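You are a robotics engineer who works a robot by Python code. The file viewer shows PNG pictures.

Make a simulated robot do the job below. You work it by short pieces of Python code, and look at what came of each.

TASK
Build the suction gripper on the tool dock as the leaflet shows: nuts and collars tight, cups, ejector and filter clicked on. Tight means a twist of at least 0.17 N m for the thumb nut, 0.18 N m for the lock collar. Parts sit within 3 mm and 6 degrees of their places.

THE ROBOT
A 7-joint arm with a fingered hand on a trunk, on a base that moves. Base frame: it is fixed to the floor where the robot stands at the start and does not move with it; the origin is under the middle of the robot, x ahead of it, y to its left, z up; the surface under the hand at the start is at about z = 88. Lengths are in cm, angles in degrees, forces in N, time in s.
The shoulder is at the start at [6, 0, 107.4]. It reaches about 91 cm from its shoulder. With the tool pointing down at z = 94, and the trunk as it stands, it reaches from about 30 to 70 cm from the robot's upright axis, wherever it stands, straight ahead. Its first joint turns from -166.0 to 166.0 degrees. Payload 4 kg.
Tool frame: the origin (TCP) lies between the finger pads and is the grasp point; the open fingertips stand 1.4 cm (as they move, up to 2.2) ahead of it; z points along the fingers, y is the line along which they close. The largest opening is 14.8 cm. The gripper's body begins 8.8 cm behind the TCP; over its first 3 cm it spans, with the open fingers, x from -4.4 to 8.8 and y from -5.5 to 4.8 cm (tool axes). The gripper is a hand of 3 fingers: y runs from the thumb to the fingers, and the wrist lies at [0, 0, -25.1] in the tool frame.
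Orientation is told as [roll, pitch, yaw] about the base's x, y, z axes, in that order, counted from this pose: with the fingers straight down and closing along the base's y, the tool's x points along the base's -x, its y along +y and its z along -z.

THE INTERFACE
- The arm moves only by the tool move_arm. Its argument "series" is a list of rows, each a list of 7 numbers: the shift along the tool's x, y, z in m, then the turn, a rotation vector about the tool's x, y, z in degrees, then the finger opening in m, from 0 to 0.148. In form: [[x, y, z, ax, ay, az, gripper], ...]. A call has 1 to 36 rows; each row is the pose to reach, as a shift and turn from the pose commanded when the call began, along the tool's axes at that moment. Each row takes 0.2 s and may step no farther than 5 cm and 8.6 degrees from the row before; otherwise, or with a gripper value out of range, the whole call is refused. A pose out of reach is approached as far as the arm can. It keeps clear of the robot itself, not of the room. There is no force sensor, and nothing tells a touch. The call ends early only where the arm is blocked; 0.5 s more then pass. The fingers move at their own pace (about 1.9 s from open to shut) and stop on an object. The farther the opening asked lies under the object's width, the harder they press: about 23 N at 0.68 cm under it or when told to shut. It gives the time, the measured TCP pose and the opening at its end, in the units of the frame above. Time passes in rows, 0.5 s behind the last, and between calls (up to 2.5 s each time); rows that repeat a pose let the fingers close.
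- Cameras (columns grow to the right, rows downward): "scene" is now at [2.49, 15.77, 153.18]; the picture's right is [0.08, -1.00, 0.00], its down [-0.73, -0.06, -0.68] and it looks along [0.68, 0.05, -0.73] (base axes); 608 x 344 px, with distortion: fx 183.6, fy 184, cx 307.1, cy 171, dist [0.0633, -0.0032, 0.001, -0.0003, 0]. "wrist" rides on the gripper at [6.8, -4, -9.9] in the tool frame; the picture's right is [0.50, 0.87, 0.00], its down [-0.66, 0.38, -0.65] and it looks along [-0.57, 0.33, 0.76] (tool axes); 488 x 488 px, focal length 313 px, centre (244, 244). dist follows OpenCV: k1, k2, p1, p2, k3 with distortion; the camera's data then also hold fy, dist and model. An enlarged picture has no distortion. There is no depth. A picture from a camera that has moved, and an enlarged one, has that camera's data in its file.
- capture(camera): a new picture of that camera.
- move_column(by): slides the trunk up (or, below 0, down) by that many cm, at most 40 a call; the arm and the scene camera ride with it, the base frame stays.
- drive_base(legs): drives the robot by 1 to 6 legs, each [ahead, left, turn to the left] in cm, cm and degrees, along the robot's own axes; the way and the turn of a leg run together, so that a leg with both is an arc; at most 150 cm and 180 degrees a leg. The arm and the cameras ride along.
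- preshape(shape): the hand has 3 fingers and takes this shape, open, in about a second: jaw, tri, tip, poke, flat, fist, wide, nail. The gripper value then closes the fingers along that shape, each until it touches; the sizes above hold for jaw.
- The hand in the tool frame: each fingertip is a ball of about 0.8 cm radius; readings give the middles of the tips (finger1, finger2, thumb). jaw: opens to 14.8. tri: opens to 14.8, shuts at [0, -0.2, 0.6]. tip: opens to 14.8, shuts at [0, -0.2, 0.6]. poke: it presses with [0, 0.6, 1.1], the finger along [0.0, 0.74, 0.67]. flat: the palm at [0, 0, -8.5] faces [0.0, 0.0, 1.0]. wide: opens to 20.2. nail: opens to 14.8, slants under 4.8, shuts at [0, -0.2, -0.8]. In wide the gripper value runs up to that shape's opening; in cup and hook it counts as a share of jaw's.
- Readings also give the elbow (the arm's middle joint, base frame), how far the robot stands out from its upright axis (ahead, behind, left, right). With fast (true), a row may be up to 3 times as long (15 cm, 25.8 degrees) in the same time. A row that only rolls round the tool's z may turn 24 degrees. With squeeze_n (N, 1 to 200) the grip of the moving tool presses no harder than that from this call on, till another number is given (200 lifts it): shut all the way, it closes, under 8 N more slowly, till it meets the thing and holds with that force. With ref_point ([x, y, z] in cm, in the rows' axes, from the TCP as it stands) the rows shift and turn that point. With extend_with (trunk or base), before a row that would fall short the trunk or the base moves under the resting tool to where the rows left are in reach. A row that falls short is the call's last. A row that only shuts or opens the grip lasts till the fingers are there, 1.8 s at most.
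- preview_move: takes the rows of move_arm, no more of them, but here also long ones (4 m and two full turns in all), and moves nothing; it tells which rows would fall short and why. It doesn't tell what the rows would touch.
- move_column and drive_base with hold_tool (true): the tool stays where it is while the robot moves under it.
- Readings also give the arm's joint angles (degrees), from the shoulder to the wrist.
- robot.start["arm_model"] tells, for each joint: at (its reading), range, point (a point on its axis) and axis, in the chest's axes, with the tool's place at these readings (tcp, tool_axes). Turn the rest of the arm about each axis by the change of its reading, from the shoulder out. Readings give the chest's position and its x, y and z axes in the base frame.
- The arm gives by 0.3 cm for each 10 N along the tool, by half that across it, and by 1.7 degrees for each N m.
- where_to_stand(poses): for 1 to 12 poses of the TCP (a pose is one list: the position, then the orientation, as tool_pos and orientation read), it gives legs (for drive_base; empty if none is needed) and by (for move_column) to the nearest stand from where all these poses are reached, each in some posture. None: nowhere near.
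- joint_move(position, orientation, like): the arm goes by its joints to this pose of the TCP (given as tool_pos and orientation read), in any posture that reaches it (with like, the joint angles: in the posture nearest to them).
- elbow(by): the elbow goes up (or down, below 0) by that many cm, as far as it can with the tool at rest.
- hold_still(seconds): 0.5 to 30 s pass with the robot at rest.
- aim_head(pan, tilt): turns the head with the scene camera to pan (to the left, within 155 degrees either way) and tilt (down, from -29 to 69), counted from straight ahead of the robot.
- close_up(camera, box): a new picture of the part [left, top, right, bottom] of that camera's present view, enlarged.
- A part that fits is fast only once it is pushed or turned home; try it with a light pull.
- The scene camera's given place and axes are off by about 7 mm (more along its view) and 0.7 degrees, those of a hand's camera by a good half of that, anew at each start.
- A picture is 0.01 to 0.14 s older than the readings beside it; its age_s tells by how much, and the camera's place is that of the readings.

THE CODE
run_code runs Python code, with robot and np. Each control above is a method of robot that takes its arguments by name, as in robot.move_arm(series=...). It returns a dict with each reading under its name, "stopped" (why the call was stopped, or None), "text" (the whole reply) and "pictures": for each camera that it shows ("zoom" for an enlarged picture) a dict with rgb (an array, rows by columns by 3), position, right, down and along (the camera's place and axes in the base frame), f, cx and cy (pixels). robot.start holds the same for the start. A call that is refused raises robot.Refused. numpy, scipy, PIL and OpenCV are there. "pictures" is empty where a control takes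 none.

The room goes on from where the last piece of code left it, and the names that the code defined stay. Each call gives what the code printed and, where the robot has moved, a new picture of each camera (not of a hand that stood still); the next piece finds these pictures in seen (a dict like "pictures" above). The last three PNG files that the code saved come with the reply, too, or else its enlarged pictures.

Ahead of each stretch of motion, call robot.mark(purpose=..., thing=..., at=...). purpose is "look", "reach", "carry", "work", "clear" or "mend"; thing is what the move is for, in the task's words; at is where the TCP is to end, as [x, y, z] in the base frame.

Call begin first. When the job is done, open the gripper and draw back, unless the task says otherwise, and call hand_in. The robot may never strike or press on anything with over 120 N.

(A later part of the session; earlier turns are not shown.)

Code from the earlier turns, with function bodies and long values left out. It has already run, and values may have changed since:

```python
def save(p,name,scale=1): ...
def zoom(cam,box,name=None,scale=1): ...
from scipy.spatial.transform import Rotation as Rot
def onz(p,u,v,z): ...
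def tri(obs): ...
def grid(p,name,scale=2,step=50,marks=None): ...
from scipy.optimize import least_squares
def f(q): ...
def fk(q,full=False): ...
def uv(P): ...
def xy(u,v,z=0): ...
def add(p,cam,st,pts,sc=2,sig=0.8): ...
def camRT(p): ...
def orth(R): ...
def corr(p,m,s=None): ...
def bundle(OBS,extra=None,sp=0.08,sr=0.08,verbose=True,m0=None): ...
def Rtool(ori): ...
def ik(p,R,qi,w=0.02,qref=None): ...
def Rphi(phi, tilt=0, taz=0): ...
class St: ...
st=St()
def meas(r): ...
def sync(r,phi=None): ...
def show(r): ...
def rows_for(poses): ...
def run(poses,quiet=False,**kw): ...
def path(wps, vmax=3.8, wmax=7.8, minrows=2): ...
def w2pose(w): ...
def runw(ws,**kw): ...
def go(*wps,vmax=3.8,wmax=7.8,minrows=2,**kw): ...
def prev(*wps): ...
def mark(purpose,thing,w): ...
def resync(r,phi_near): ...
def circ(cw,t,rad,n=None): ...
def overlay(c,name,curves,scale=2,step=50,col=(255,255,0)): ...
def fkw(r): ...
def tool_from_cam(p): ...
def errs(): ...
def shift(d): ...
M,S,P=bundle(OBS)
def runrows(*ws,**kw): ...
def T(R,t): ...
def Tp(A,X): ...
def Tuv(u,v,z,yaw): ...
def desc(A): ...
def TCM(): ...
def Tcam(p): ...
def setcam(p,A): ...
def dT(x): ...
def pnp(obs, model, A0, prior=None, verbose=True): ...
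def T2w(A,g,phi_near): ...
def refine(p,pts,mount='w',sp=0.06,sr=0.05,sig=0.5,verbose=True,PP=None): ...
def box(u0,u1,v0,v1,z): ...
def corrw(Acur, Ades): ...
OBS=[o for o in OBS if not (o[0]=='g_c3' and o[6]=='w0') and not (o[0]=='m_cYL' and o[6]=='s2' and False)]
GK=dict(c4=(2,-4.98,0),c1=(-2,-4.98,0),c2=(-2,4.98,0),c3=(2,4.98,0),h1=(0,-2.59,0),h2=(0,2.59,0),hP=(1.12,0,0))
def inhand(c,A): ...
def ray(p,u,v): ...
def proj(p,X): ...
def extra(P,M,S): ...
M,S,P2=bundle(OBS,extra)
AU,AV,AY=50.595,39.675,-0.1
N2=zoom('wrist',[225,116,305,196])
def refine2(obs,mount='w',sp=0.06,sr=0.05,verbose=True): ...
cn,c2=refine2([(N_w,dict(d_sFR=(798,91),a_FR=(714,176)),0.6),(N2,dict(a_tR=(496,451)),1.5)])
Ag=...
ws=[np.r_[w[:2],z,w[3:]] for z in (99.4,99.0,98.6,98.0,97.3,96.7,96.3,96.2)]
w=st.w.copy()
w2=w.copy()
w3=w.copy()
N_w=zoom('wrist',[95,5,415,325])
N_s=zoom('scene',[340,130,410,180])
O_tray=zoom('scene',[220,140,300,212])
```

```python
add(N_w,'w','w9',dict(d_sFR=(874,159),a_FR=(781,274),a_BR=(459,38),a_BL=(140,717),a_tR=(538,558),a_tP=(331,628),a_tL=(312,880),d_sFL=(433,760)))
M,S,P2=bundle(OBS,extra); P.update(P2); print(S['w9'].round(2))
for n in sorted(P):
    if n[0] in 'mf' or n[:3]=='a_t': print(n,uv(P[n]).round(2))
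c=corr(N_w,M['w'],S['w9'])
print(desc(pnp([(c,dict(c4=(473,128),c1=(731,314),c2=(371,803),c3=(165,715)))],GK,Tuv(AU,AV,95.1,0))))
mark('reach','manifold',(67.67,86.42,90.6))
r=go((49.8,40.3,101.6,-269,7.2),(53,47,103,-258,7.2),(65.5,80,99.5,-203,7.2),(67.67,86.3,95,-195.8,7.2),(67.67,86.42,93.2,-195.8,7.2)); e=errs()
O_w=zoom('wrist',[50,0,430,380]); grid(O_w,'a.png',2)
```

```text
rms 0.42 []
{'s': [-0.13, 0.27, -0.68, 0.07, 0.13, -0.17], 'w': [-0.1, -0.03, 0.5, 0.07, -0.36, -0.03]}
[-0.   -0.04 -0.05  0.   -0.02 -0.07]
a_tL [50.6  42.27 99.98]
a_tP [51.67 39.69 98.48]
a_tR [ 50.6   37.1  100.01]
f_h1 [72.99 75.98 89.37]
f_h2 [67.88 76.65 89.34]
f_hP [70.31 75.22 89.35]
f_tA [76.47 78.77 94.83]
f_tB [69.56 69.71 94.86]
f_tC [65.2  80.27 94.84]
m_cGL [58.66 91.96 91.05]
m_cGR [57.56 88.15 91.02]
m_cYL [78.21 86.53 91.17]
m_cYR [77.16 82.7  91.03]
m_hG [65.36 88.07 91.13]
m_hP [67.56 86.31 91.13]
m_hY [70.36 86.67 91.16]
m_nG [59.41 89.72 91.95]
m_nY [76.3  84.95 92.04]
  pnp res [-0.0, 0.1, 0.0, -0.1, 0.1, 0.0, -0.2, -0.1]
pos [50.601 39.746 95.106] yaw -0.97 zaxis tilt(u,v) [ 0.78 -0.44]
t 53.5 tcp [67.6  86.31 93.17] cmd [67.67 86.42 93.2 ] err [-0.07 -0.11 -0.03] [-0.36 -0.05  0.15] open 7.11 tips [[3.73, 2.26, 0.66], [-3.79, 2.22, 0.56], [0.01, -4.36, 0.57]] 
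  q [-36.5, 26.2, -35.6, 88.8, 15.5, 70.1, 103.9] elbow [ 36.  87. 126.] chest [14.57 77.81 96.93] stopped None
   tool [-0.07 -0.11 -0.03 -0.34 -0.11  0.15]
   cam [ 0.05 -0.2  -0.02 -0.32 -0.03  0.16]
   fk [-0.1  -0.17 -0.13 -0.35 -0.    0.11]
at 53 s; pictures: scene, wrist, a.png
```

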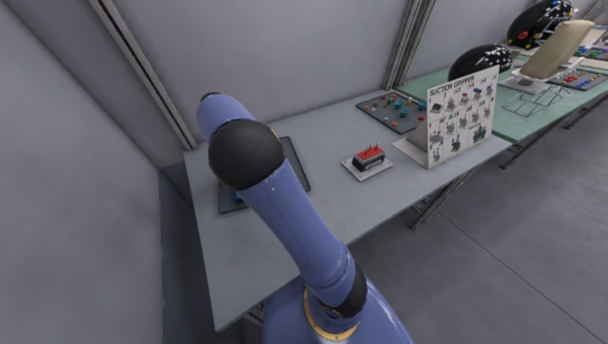

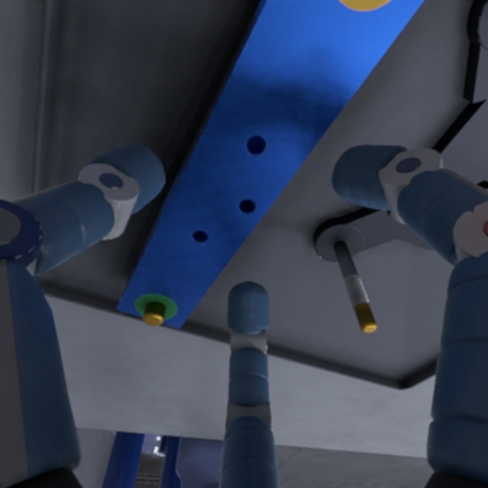

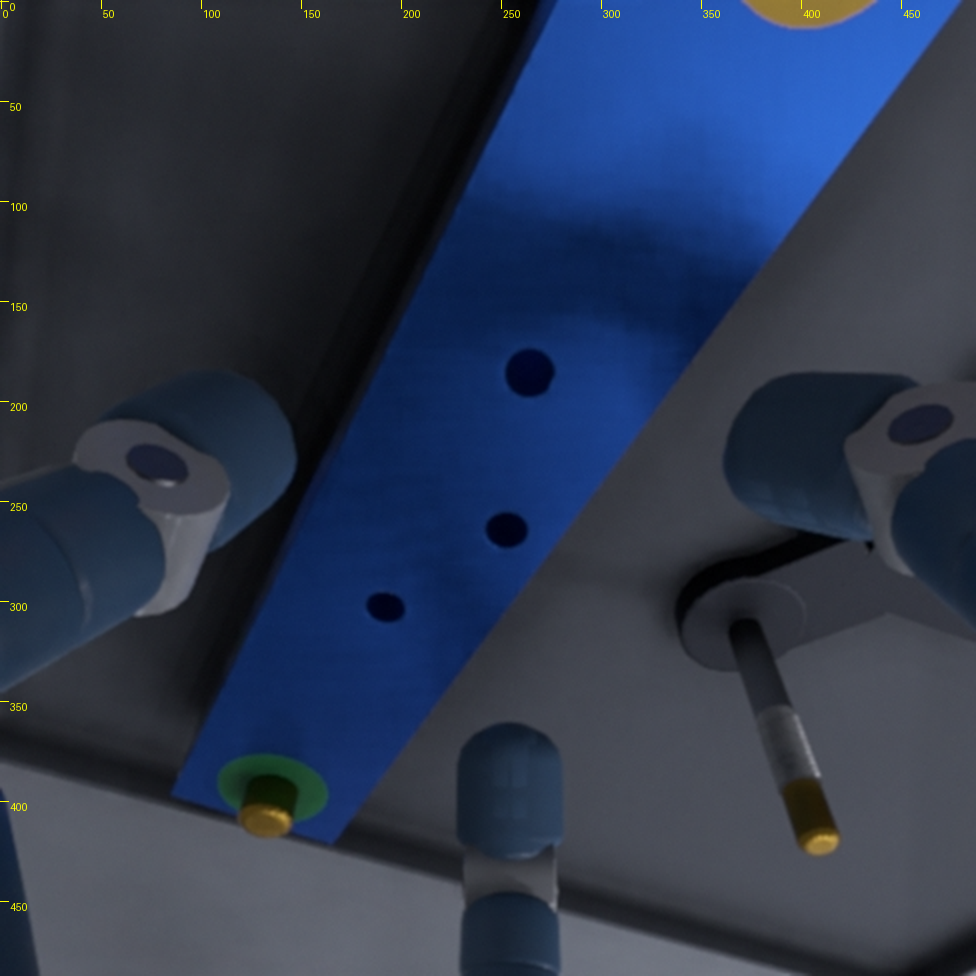

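```python
add(O_w,'w','w10',dict(m_hY=(530,372),m_hP=(506,530),m_hG=(385,607),m_cGL=(170,795),m_cGR=(333,844),m_nG=(265,824),f_tC=(819,845)))
M,S,P2=bundle(OBS,extra); P.update(P2); print(S['w10'].round(2))
st.R=Rot.from_rotvec(xy(-0.18,0,0),degrees=True).as_matrix()@st.R; shift([-0.04,-0.1,0])
u,v,ph=67.6,86.42,-195.75
r=runrows((u,v,92.6,ph,7.2),(u,v,91.6,ph,7.2),(u,v,90.9,ph,7.2),(u,v,90.6,ph,7.2),(u,v,90.6,ph,7.2),(u,v,90.6,ph,4.0),(u,v,90.6,ph,4.0),(u,v,90.6,ph,4.0),squeeze_n=18)
mark('carry','manifold',(51.5,39.7,97.0))
r=runrows((u,v,90.9,ph,4.0),(u,v,91.6,ph,4.0),(u,v,92.4,ph,4.0),(u,v,92.9,ph,4.0)); e=errs()
O_w2=zoom('wrist',[50,0,430,380]); grid(O_w2,'a.png',2)
```

```text
rms 0.43 []
{'s': [-0.1, 0.24, -0.63, 0.06, 0.11, -0.16], 'w': [-0.12, -0.03, 0.51, 0.09, -0.34, -0.02]}
[ 0.    0.04 -0.05  0.   -0.02  0.01]
t 56.2 tcp [67.6  86.57 90.58] cmd [67.6  86.42 90.6 ] err [ 0.    0.15 -0.02] [ 0.27 -0.35  0.1 ] open 4.8 tips [[1.76, 1.53, 0.4], [-1.8, 1.53, 0.31], [0.08, -3.45, 0.64]] 
  q [-36.2, 27.2, -34.8, 92.0, 16.8, 65.7, 103.0] elbow [ 36.  87. 126.] chest [14.57 77.81 96.93] stopped None
t 57.5 tcp [67.48 86.53 92.81] cmd [67.6  86.42 92.9 ] err [-0.12  0.11 -0.09] [ 0.18 -0.31  0.1 ] open 4.8 tips [[1.78, 1.4, 0.28], [-1.89, 1.29, 0.3], [-0.01, -3.61, 0.62]] 
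  q [-36.6, 25.9, -35.2, 89.7, 15.7, 69.1, 104.0] elbow [ 36.  86. 126.] chest [14.58 77.82 96.93] stopped None
   tool [-0.12  0.11 -0.09  0.23 -0.27  0.1 ]
   cam [-0.09  0.05  0.    0.09 -0.24  0.02]
   fk [-0.13  0.15 -0.16  0.07 -0.27  0.13]
at 57 s; pictures: scene, wrist, a.png
```

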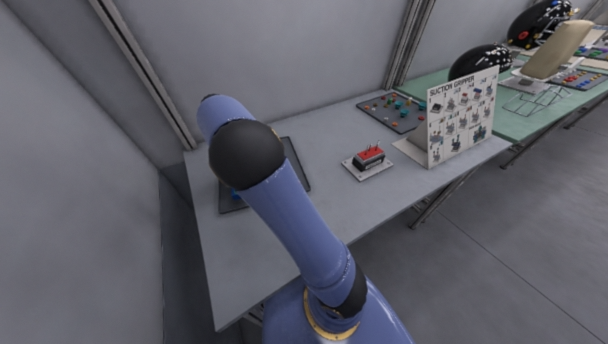

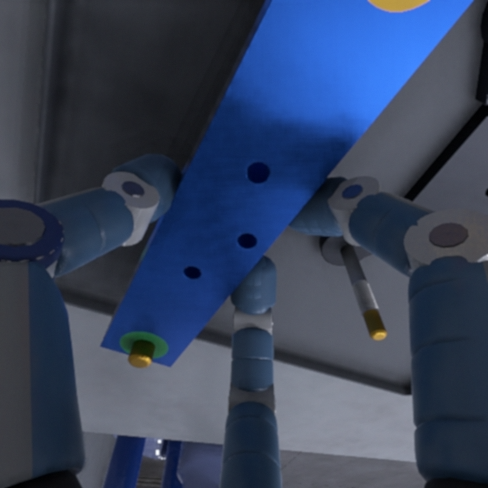

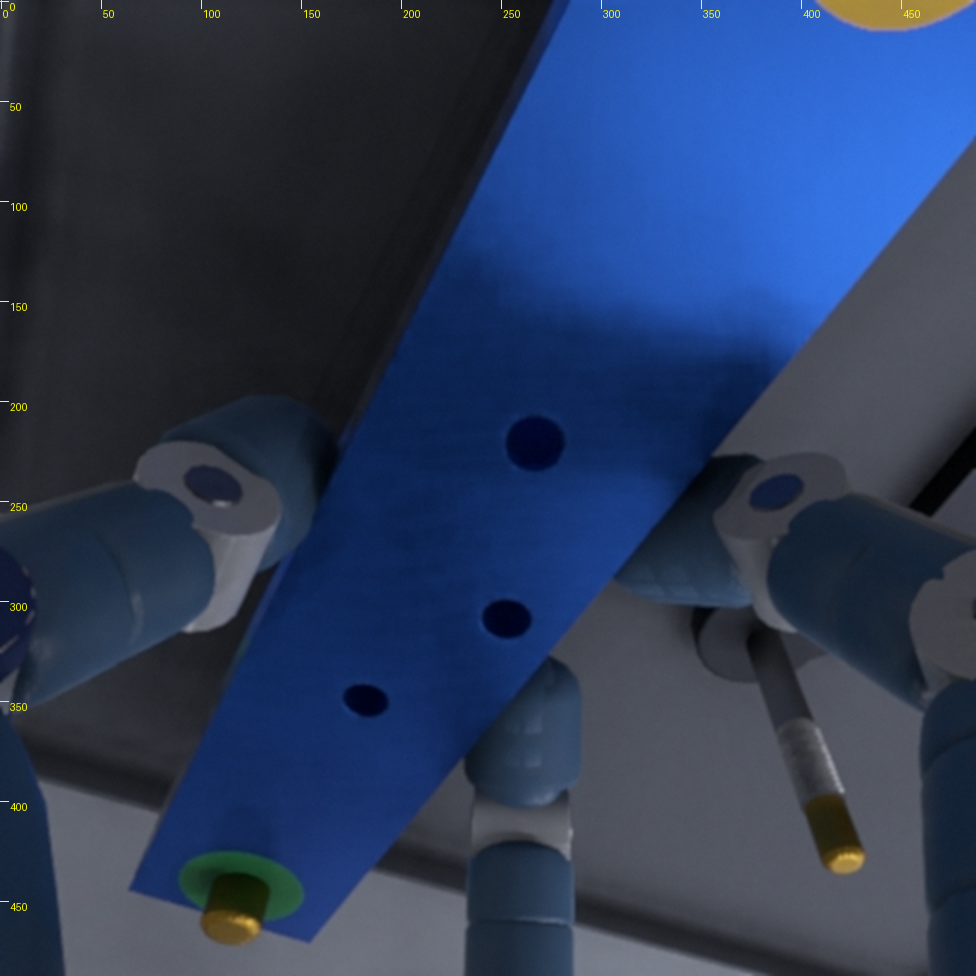

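```python
def pnpl(obs,model,A0,lines=(),prior=None,verbose=True):
    # lines: (picture,(a,b) model points,[(X,Y)...])
    def f(x):
        A=A0@dT(x); r=[(proj(c,Tp(A,[model[n] for n in pts]))-(np.array(list(pts.values()))/2-.5)).ravel() for c,pts in obs]
        for c,ab,pp in lines:
            a,b=proj(c,Tp(A,ab)); t=(b-a)/np.linalg.norm(b-a); r.append((np.array(pp)/2-.5-a)@[-t[1],t[0]])
        if prior is not None: r.append(x/np.array(prior))
        return np.concatenate(r)
    s=least_squares(f,np.zeros(6))
    if verbose: print('  pnp res',s.fun.round(1).tolist())
    return A0@dT(s.x)
mc=(P['m_hG']+P['m_hY'])/2; A=Tuv(*uv(mc),-105.75)
for n in P:
    if n[0]=='m': print(n,Tp(np.linalg.inv(A),P[n]).round(2))
c=corr(O_w,M['w'],S['w10'])
for X,Y in [(557,2),(330,467),(961,2),(640,428)]: print(Tp(np.linalg.inv(A),onz(c,X/2-.5,Y/2-.5,uv(mc)[2])).round(2))
MF=dict(hY=(0,2.59,0),hG=(0,-2.59,0),hP=(1.12,0,0),cGL=(-1.99,-10.0,0),cGR=(1.99,-10.0,0),nG=(0,-8.7,0.9),cYL=(-1.99,10,0),cYR=(1.99,10,0),nY=(0,8.7,.9))
LL=[(-1.99,-3,0),(-1.99,3,0)]; LR=[(1.99,-3,0),(1.99,3,0)]
c=corr(O_w2,M['w'])
Am=pnpl([(c,dict(hY=(535,443),hP=(506,619),hG=(366,700),cGL=(129,889),cGR=(311,942),nG=(230,930)))],MF,Tuv(67.9,87.3,93.4,-105.75),[(c,LL,[(571,2),(345,455)]),(c,LR,[(974,139),(716,455)])])
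print(desc(Am)); Hm=inhand(c,Am); print(Hm.round(3))
```

```text
m_hY [-0.01  2.6   0.01]
m_hP [ 1.1  -0.01 -0.02]
m_hG [ 0.01 -2.6  -0.01]
m_nG [ 0.08 -8.84  0.88]
m_nY [0.04 8.75 0.91]
m_cGR [  2.08 -10.18  -0.07]
m_cGL [ -1.91 -10.16  -0.04]
m_cYR [ 1.97 10.19 -0.12]
m_cYL [-2.   10.16  0.03]
[-2.    6.46  0.  ]
[-1.97 -0.36  0.  ]
[1.96 8.73 0.  ]
[1.95 2.69 0.  ]
  pnp res [0.3, 0.3, 1.1, 0.5, -0.2, 0.4, -0.6, -0.1, 0.1, 0.5, 0.2, -1.0, 0.1, 0.2, -0.0, 0.9]
pos [67.806 87.592 93.443] yaw -105.79 zaxis tilt(u,v) [1.04 1.03]
[[-1.000e-03  1.000e+00  1.600e-02 -1.900e-02]
 [ 1.000e+00  1.000e-03 -2.500e-02 -1.161e+00]
 [-2.500e-02  1.600e-02 -1.000e+00 -5.360e-01]
 [ 0.000e+00  0.000e+00  0.000e+00  1.000e+00]]
at 57 s; pictures: none, as the robot has not moved
```

```python
MF=dict(hY=(0,2.595,0),hG=(0,-2.595,0),hP=(1.11,0,0),cGL=(-1.98,-10.17,0),cGR=(1.98,-10.17,0),nG=(0,-8.8,0.92),cYL=(-1.98,10.17,0),cYR=(1.98,10.17,0),nY=(0,8.8,.92))
LL=[(-1.97,-3,0),(-1.97,3,0)]; LR=[(1.97,-3,0),(1.97,3,0)]
Am=pnpl([(c,dict(hY=(535,443),hP=(506,619),hG=(366,700),cGL=(129,889),cGR=(311,942),nG=(230,930)))],MF,Tuv(67.9,87.3,93.4,-105.75),[(c,LL,[(571,2),(345,455)]),(c,LR,[(974,139),(716,455)])])
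print(desc(Am)); Hm=inhand(c,Am)
w=T2w(Tuv(AU,AV,102.95,AY)@np.linalg.inv(Hm),4.0,-90); print(w.round(2))
r=go((67.2,85.5,97.5,-195,4.0),(63,74,101,-165,4.0),(53.5,47,104,-100,4.0,w[5],w[6]),(w[0],w[1]+0.3,103.2,w[3],4.0,w[5],w[6]),w,vmax=3.2,wmax=7); e=errs()
O_w2=zoom('wrist',[50,0,430,380]); grid(O_w2,'a.png',2)
O_s=zoom('scene',[335,115,415,180]); grid(O_s,'b.png',2)
```

```text
pnp res [0.3, 0.3, 0.9, 0.4, -0.1, 0.2, -0.0, 0.2, -0.5, 0.4, 0.1, -0.9, 0.3, -0.1, -0.3, 1.1]
pos [67.832 87.597 93.479] yaw -105.62 zaxis tilt(u,v) [0.43 1.23]
[ 51.75  39.67 102.35 -90.21   4.    -1.45   0.29]
t 61.9 tcp [ 51.86  39.72 102.14] cmd [ 51.75  39.67 102.35] err [ 0.11  0.05 -0.21] [ 0.2  -0.09  0.16] open 4.59 tips [[1.28, 1.53, 0.14], [-1.19, 1.55, 0.1], [0.05, -3.34, 0.64]] 
  q [25.8, 28.1, -38.7, 70.2, 16.2, 88.3, -62.1] elbow [ 36.  68. 125.] chest [14.57 77.79 96.96] stopped None
   tool [ 0.11  0.05 -0.21  0.21 -0.05  0.16]
   cam [-0.05 -0.08 -0.13  0.03 -0.09  0.24]
   fk [-0.08  0.01 -0.13  0.17 -0.15  0.28]
at 62 s; pictures: scene, wrist, a.png, b.png
```

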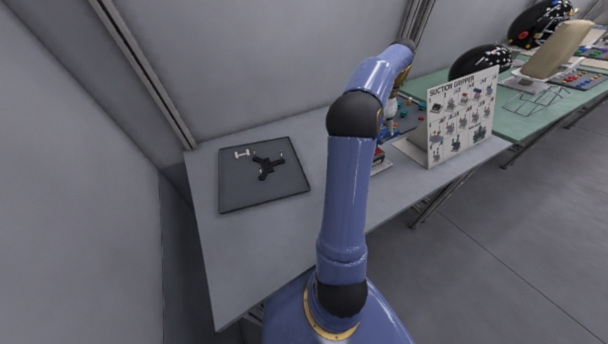

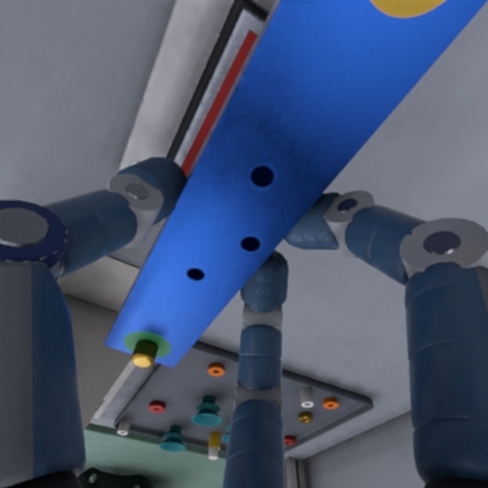

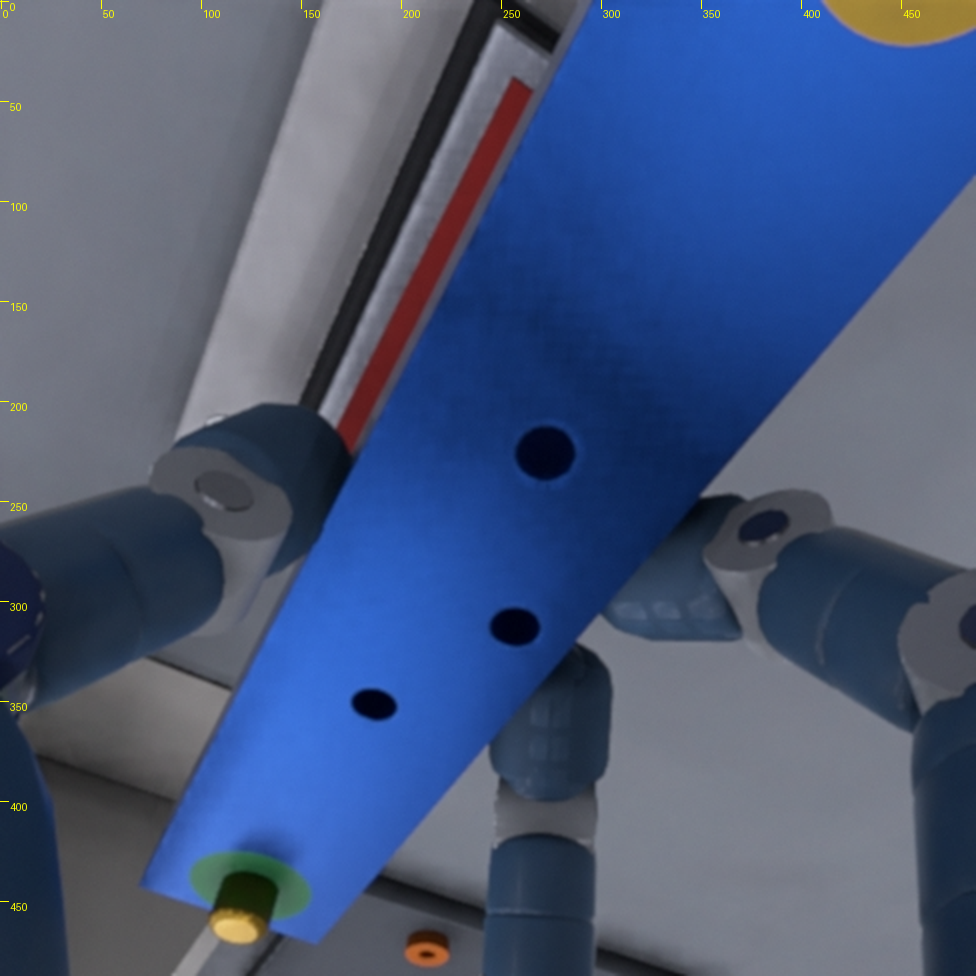

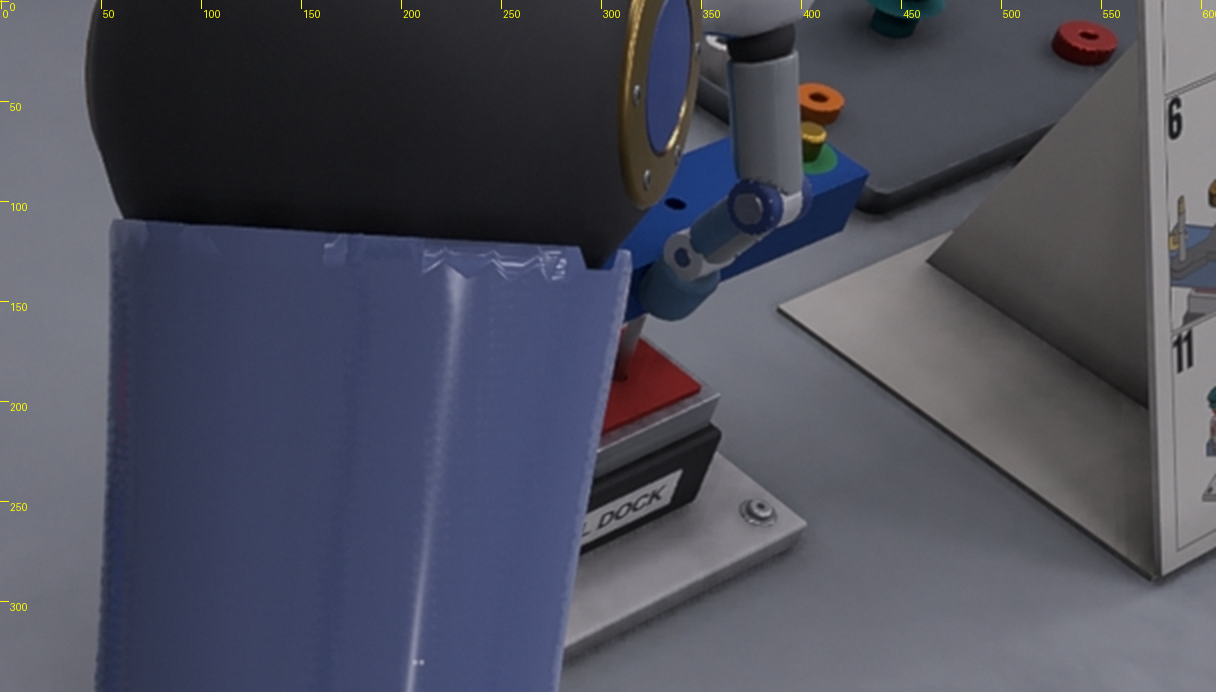

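```python
c=corr(N_w,M['w'],S['w9']); AGK=pnp([(c,dict(c4=(473,128),c1=(731,314),c2=(371,803),c3=(165,715)))],GK,Tuv(AU,AV,95.1,0),prior=[1,1,1,.3,.3,5])
print(desc(AGK))
for n in GK: P['k_'+n]=Tp(AGK,GK[n])
O3=zoom('wrist',[225,0,305,80]); grid(O3,'a.png',2)
(c,)=refine2([(O_w2,dict(a_FL=(497,23),k_c2=(514,76)),0.6)])
Am=pnpl([(c,dict(hY=(545,453),hP=(515,627),hG=(374,704),cGL=(140,886),cGR=(319,944),nG=(236,930)))],MF,Tuv(AU,AV,102.9,0),[(c,LL,[(591,2),(365,455),(252,680)]),(c,LR,[(974,176),(702,494),(440,802)])])
print(desc(Am)); print(inhand(c,Am).round(3))
def mbox(A): return [Tp(A,[(-1.97,-10.17,z),(1.97,-10.17,z),(1.97,10.17,z),(-1.97,10.17,z),(-1.97,-10.17,z)]) for z in (0,-2.45)]+[circ(c,Tp(A,(0,8.8,0)),1.5,A[:3,2]),circ(c,Tp(A,(0,-8.8,0)),1.5,A[:3,2])]
overlay(c,'b.png',mbox(Am)+[np.array([P['a_FL'],P['a_FR']]),np.array([P['k_c2'],P['k_c1']])])
cs=corr(O_s,M['s'],S['s8']); overlay(cs,'c.png',mbox(Am)+[P['d_sFR'],P['a_FR']])
```

```text
pnp res [-0.1, 0.2, 0.3, -0.1, 0.2, -0.6, -0.4, 0.3, 0.0, 0.1, 0.0, 0.2, 0.2, -0.2]
pos [50.607 39.75  95.132] yaw -0.93 zaxis tilt(u,v) [ 0.05 -0.05]
  cam shift [ 0.005  0.122 -0.014] [ 0.02 -0.01 -0.  ] res [ 1.8  0.  -1.4 -0.5]
  pnp res [0.5, 0.5, 1.0, 0.7, 0.8, 0.7, 0.5, 0.3, -0.6, 0.7, 1.3, -0.9, -0.8, 1.5, 2.3, 0.6, 0.1, 0.2]
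pos [ 50.731  39.671 102.799] yaw 0.20 zaxis tilt(u,v) [-2.2  -0.55]
[[ 0.003  1.    -0.004 -0.044]
 [ 0.998 -0.004 -0.062 -0.989]
 [-0.062 -0.003 -0.998 -0.572]
 [ 0.     0.     0.     1.   ]]
at 62 s; pictures: a.png, b.png, c.png
```

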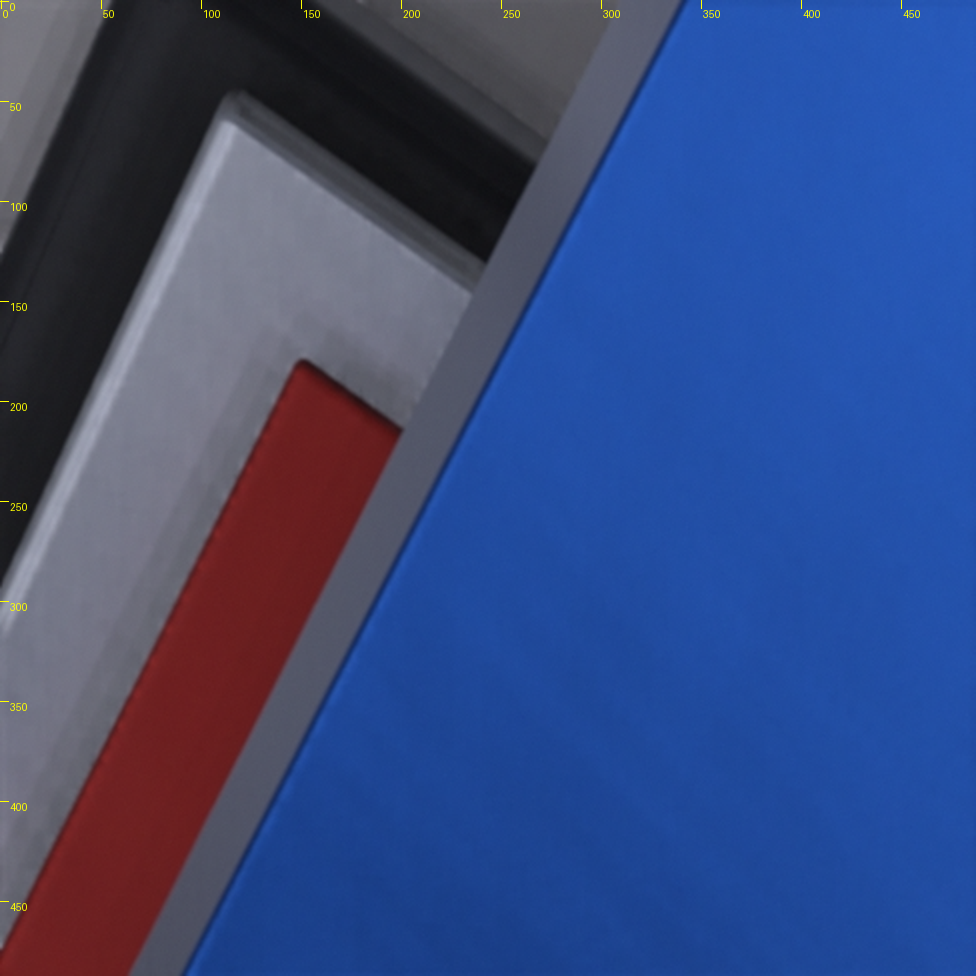

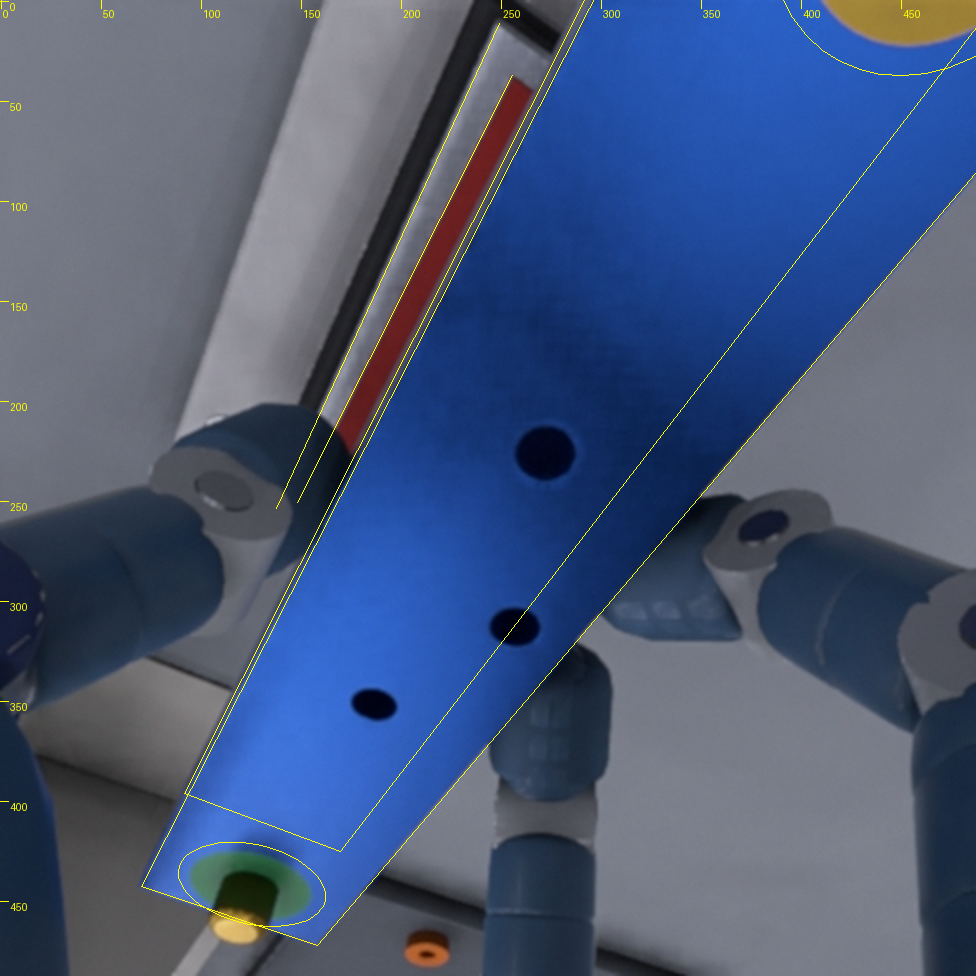

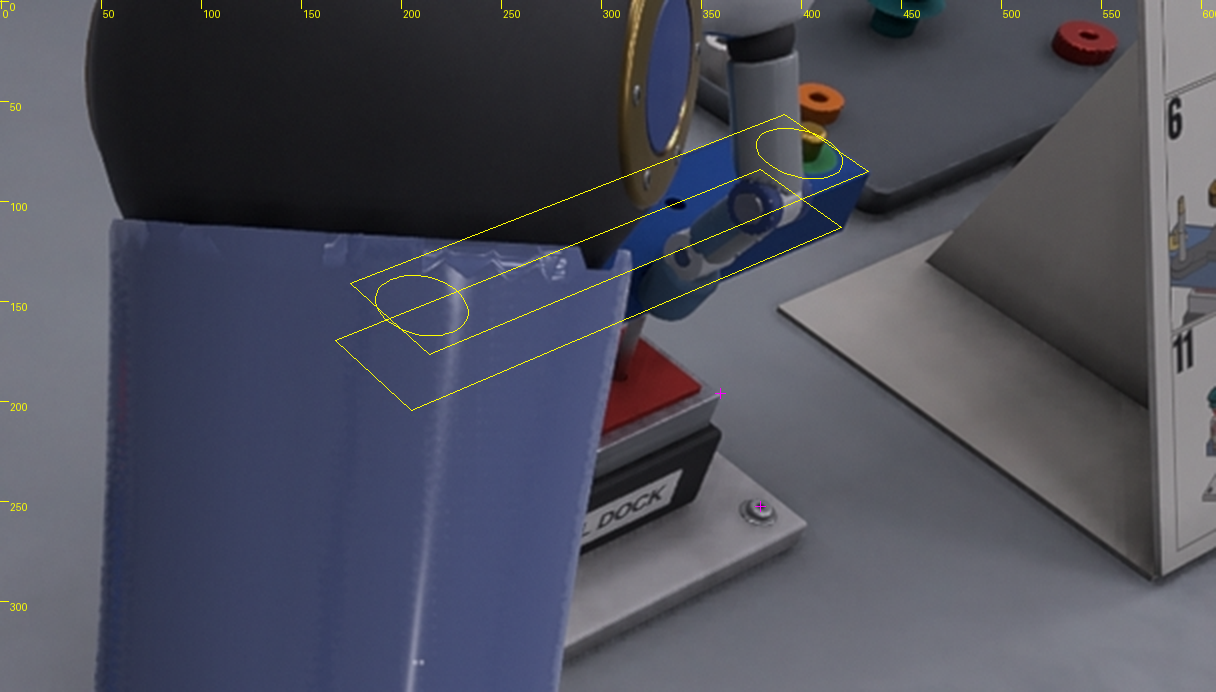

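```python
from scipy.ndimage import map_coordinates, gaussian_filter
def prep(p,s=1.0):
    if '_g' not in p: p['_g']=np.stack([gaussian_filter(np.sqrt(p['rgb'][...,k].astype(float)+8),s) for k in range(3)],-1)
    return p['_g']
def edge_search(p,X,Xt,rng=6,thr=0.06):
    # X: 3D points, Xt: points a little along the curve. returns found px, normals, ok mask
    a=proj(p,X); t=proj(p,Xt)-a; t/=np.linalg.norm(t,axis=1)[:,None]+1e-12; n=np.c_[-t[:,1],t[:,0]]
    G=prep(p); H,W=G.shape[:2]; s=np.arange(-rng-1,rng+1.01,0.5)
    prof=0
    for k in (-1,0,1):
        q=a[:,None]+n[:,None]*s[None,:,None]+k*t[:,None]
        prof=prof+np.stack([map_coordinates(G[...,j],[q[...,1],q[...,0]],order=1,mode='nearest') for j in range(3)],-1)/3
    g=np.linalg.norm(prof[:,2:]-prof[:,:-2],axis=-1); ss=s[1:-1]
    i=np.argmax(g*np.exp(-0.5*(ss/(1.2*rng))**2),1); ii=np.clip(i,1,len(ss)-2); k=np.arange(len(a))
    y0,y1,y2=g[k,ii-1],g[k,ii],g[k,ii+1]; off=np.clip(0.5*(y0-y2)/(y0-2*y1+y2-1e-9),-1,1)*0.5
    d=ss[ii]+off; ok=(i==ii)&(y1>thr)&(a[:,0]>rng+2)&(a[:,0]<W-rng-3)&(a[:,1]>rng+2)&(a[:,1]<H-rng-3)
    return a+n*d[:,None],n,ok
def seg(a,b,n=20):
    a,b=np.array(a,float),np.array(b,float); t=np.linspace(0,1,n)[:,None]; X=a+(b-a)*t; return X,X+(b-a)/np.linalg.norm(b-a)*0.01
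def arc(c,r,a0=0,a1=360,n=36):
    t=np.radians(np.linspace(a0,a1,n,endpoint=(a1-a0)<360)); f=lambda t:np.array(c,float)+r*np.c_[np.cos(t),np.sin(t),0*t]; return f(t),f(t+0.01)
def edge_fit(pics,curves,x0,prior=None,rngs=(8,5,3),verbose=True,thr=0.06,xp=None):
    # curves(x)-> list of (X,Xt) in the base frame
    x=np.array(x0,float); xp=x.copy() if xp is None else np.array(xp,float)
    for rg in rngs:
        C=curves(x); X=np.vstack([c[0] for c in C]); Xt=np.vstack([c[1] for c in C])
        F=[edge_search(p,X,Xt,rg,thr) for p in pics]
        def f(y):
            Y=np.vstack([c[0] for c in curves(y)]); r=[((proj(p,Y[ok])-q[ok])*n[ok]).sum(1) for p,(q,n,ok) in zip(pics,F) if ok.any()]
            if prior is not None: r.append((y-xp)/np.array(prior))
            return np.concatenate(r)
        s=least_squares(f,x,loss='cauchy',f_scale=0.7,x_scale='jac'); x=s.x
    nn=sum(ok.sum() for _,_,ok in F); res=s.fun[:nn]
    if verbose: print('  edge fit n',nn,'inliers',(np.abs(res)<1).sum(),'med',np.median(np.abs(res)).round(2))
    edge_fit.last=(pics,F)
    return x
def rigid(A0,cs): return lambda x:[(Tp(A0@dT(x),a),Tp(A0@dT(x),b)) for a,b in cs]
def tiles(c,boxes,cam='wrist'): return [setcam(zoom(cam,b),Tcam(c)) for b in boxes]
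c,c3=refine2([(O_w2,dict(k_c2=(514,76)),1.5),(O3,dict(a_FL=(222,117),k_c2=(299,361)),1.5)])
TL=tiles(c,[[180,0,340,160],[328,0,488,160],[160,140,320,300],[90,250,220,380]])
MC=[seg((-1.97,0.8,0),(-1.97,6.5,0),30),seg((-1.97,-9.8,0),(-1.97,-3,0),15),seg((1.97,3,0),(1.97,8.5,0),30),seg((1.97,-9.8,0),(1.97,-4,0),15),seg((-1.8,-10.17,0),(-0.9,-10.17,0),6),seg((0.9,-10.17,0),(1.8,-10.17,0),6),arc(MF['hY'],.34),arc(MF['hG'],.34),arc(MF['hP'],.34)]
x=edge_fit(TL,rigid(Am,MC),np.zeros(6),rngs=(4,3,2)); Am2=Am@dT(x); print(desc(Am2))
Am3=pnpl([(c,dict(hY=(545,453),hP=(515,627),hG=(374,704),cGL=(140,886),cGR=(319,944),nG=(236,930)))],MF,Am2,[(c3,LL,[(683,2),(186,974)]),(c3,np.array(LL)-[0,0,2.45],[(616,2),(128,974)]),(c,LR,[(974,176),(702,494),(440,802)])]); print(desc(Am3))
cur=[Tp(Am2,a) for a,b in MC]+[Tp(Am2,[(-1.97,0,-2.45),(-1.97,9,-2.45)])]
overlay(TL[0],'a.png',cur); overlay(TL[2],'b.png',cur); overlay(TL[3],'c.png',cur)
```

```text
cam shift [ 0.016  0.144 -0.008] [ 0.03 -0.01 -0.01] res [-1.   0.1  2.6 -0.9 -2.2  0.6]
  edge fit n 230 inliers 137 med 0.62
pos [ 50.713  39.744 102.859] yaw 0.07 zaxis tilt(u,v) [-2.07 -0.64]
  pnp res [0.6, 0.4, 0.9, 0.5, 0.4, 0.7, -0.5, 0.7, -1.0, -0.2, 1.0, -0.9, 0.1, 0.1, -0.1, -0.0, 0.2, 0.3, 0.9]
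pos [ 50.724  39.722 102.848] yaw 0.13 zaxis tilt(u,v) [-1.22 -0.72]
at 62 s; pictures: a.png, b.png, c.png
```

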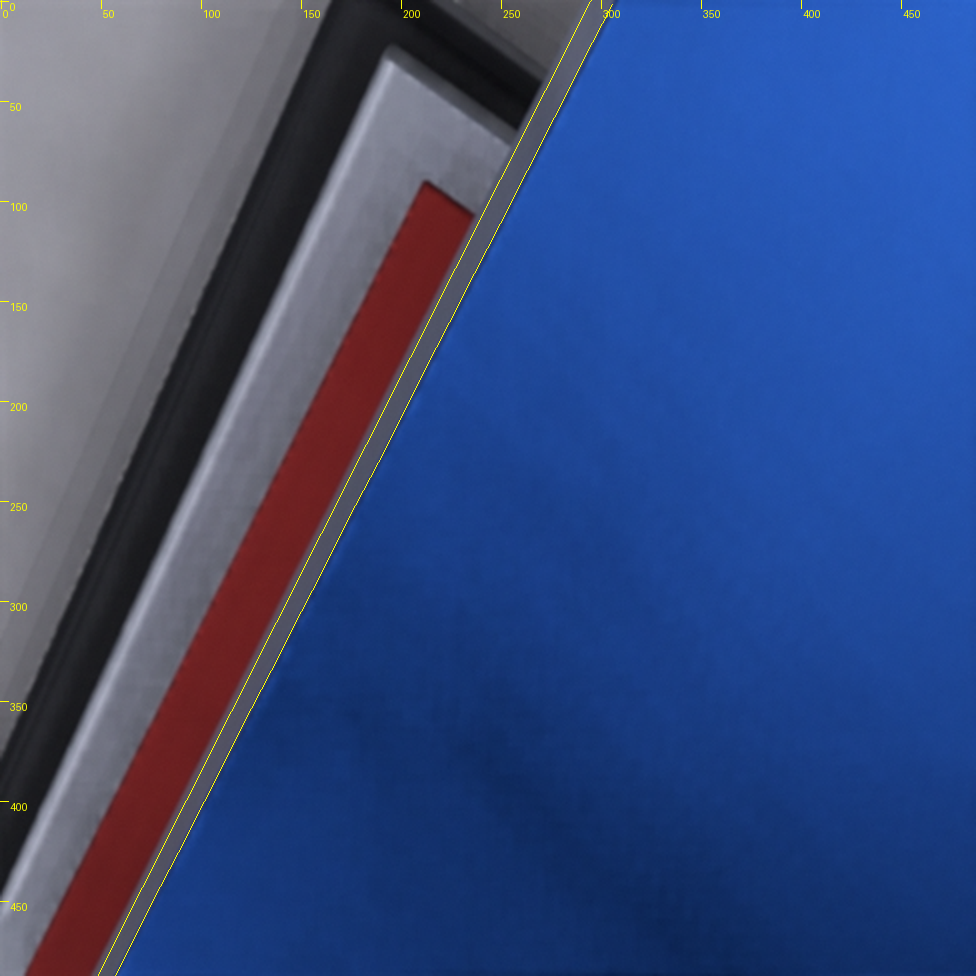

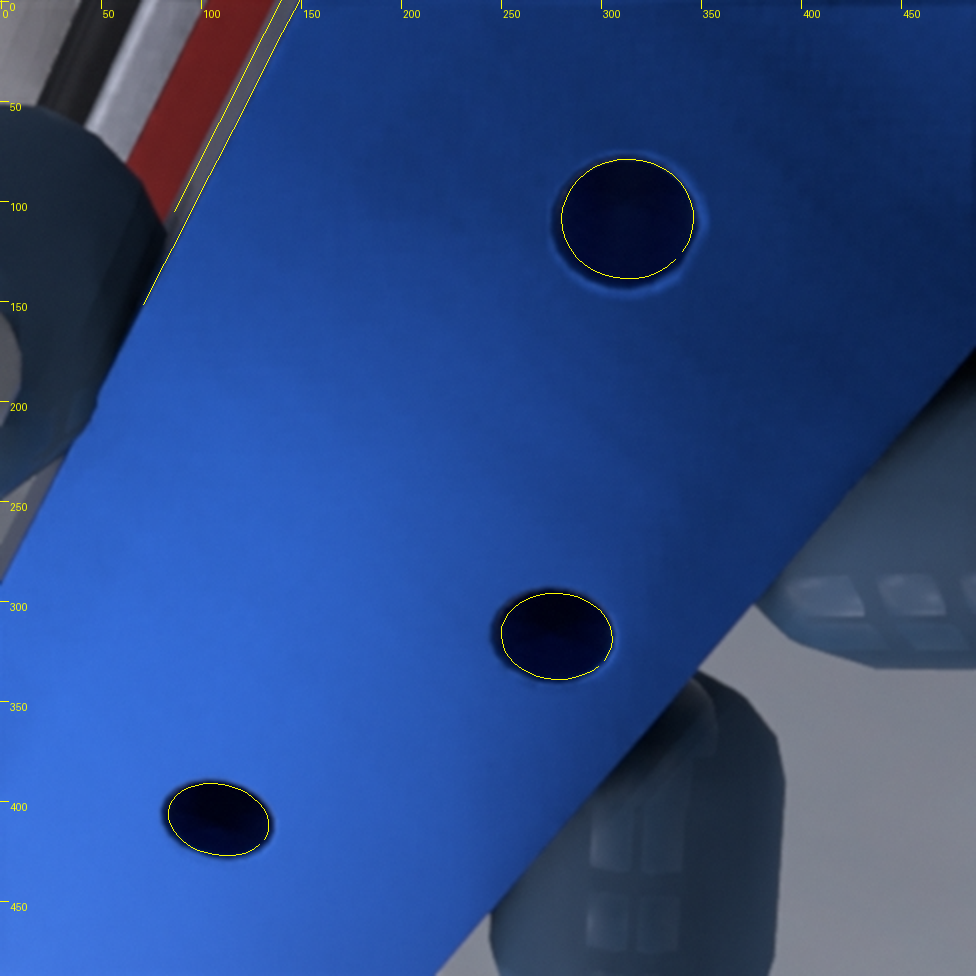

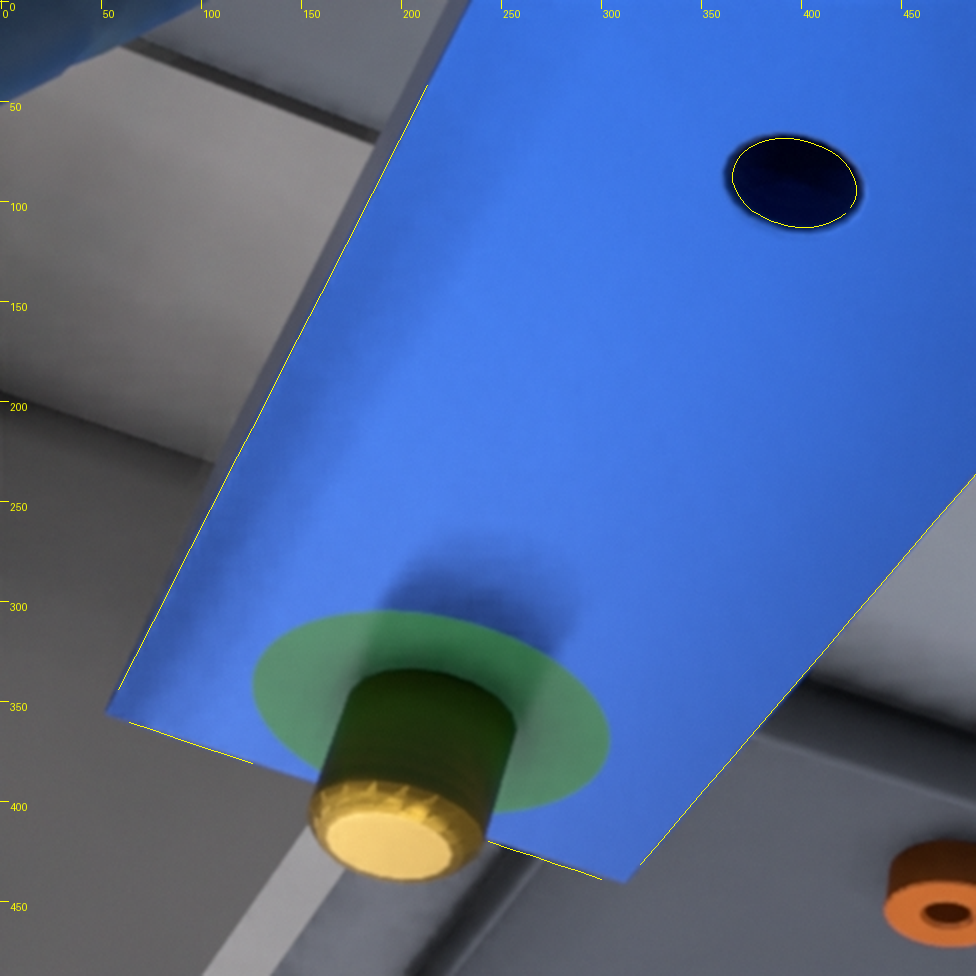

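```python
w=corrw(Am3,Tuv(AU,AV+0.01,102.65,AY)); print(w.round(2),(w-st.w).round(2))
ws=[np.r_[w[:2],w[2]-dz,w[3:]] for dz in (-0.1,0,0.1,0.25,0.45,0.75,1.1)]
r=runw(ws); e=errs()
O_w2=zoom('wrist',[50,0,430,380]); grid(O_w2,'a.png',2)
O_s=zoom('scene',[335,115,415,180]); grid(O_s,'b.png',2)
```

```text
[ 51.61  39.62 102.13 -90.45   4.    -2.68  -0.42] [-0.14 -0.05 -0.22 -0.25  0.   -1.23 -0.71]
t 63.6 tcp [ 51.72  39.6  100.85] cmd [ 51.61  39.62 101.03] err [ 0.11 -0.02 -0.18] [ 0.24 -0.02 -0.01] open 4.56 tips [[1.28, 1.53, 0.14], [-1.19, 1.55, 0.1], [-0.06, -3.45, 0.57]] 
  q [24.8, 28.5, -38.9, 72.4, 15.0, 86.0, -61.2] elbow [ 36.  68. 125.] chest [14.57 77.79 96.96] stopped None
   tool [ 0.11 -0.02 -0.18  0.24  0.02 -0.01]
   cam [-0.02 -0.14 -0.08  0.12 -0.12 -0.09]
   fk [-0.1  -0.06 -0.26  0.18  0.03 -0.07]
at 64 s; pictures: scene, wrist, a.png, b.png
```

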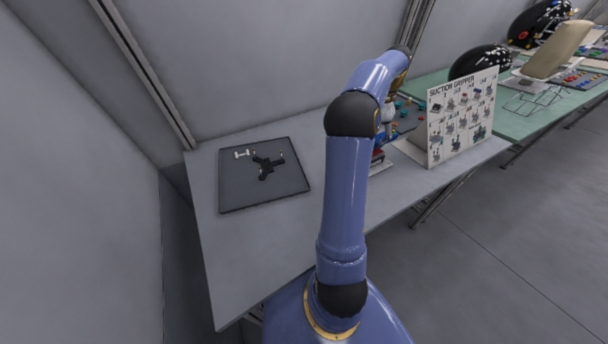

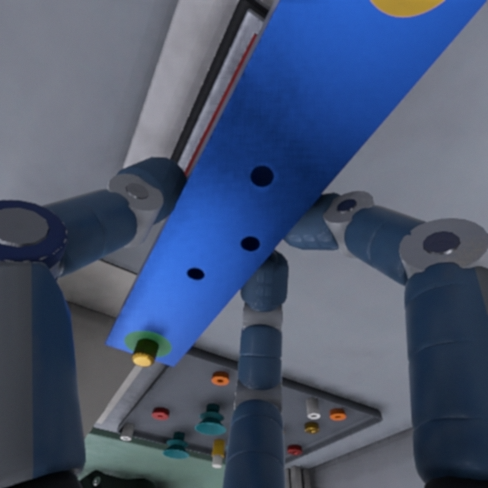

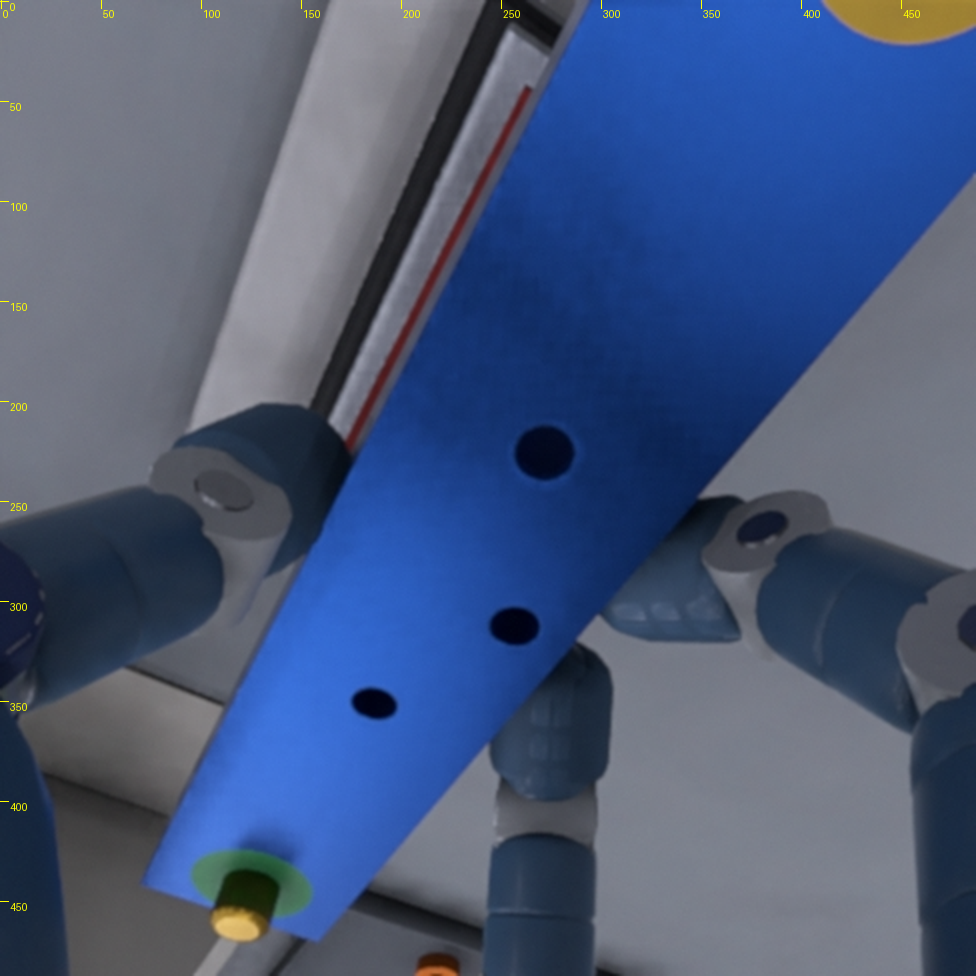

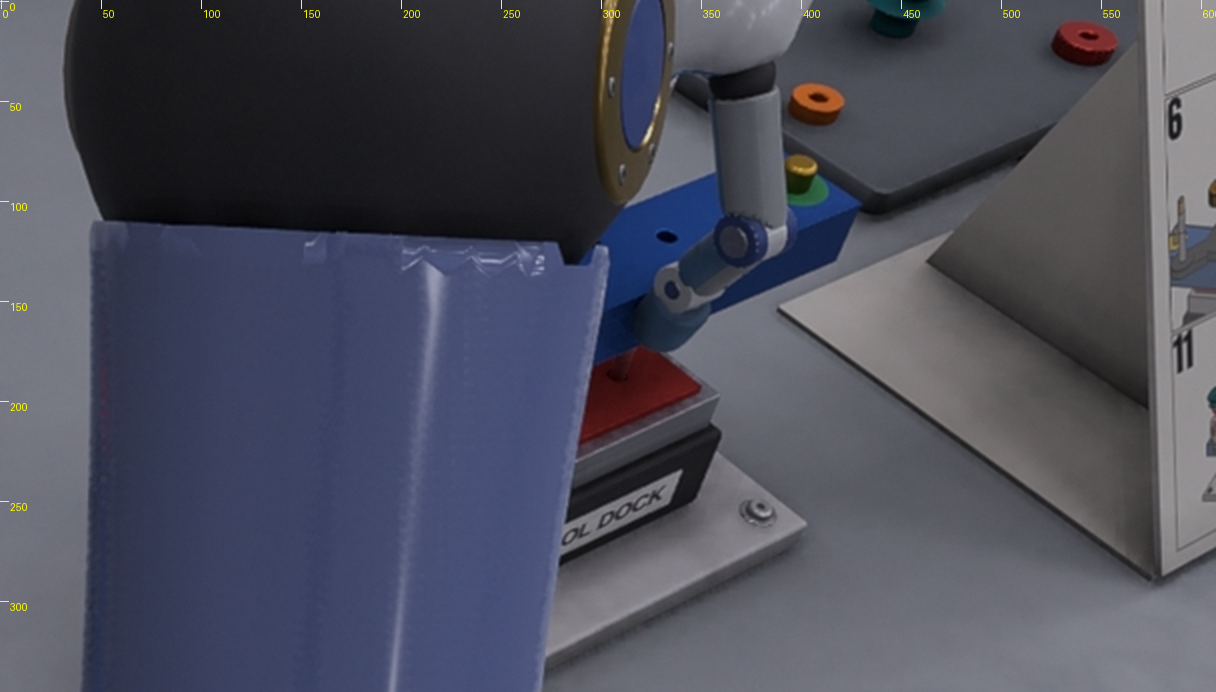

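```python
w=st.w.copy()
ws=[np.r_[w[:2],w[2]-dz,w[3:]] for dz in (0.3,0.6,0.9,1.3,1.9,2.6,3.2,3.65,3.9,4.03)]
r=runw(ws); e=errs()
O_w2=zoom('wrist',[50,0,430,380]); grid(O_w2,'a.png',2)
O_s=zoom('scene',[335,115,415,180]); grid(O_s,'b.png',2)
```

```text
t 65.8 tcp [51.68 39.69 97.07] cmd [51.61 39.62 97.  ] err [0.06 0.06 0.07] [ 0.14  0.   -0.01] open 4.56 tips [[1.19, 1.48, 0.17], [-1.19, 1.55, 0.1], [-0.06, -3.45, 0.57]] 
  q [24.2, 29.0, -38.1, 78.4, 15.2, 79.7, -61.5] elbow [ 37.  68. 125.] chest [14.55 77.81 96.97] stopped None
   tool [ 0.06  0.06  0.07  0.14  0.02 -0.01]
   cam [ 0.06  0.12  0.21  0.01 -0.06 -0.06]
   fk [-0.07  0.06  0.01  0.22  0.07 -0.01]
at 66 s; pictures: scene, wrist, a.png, b.png
```

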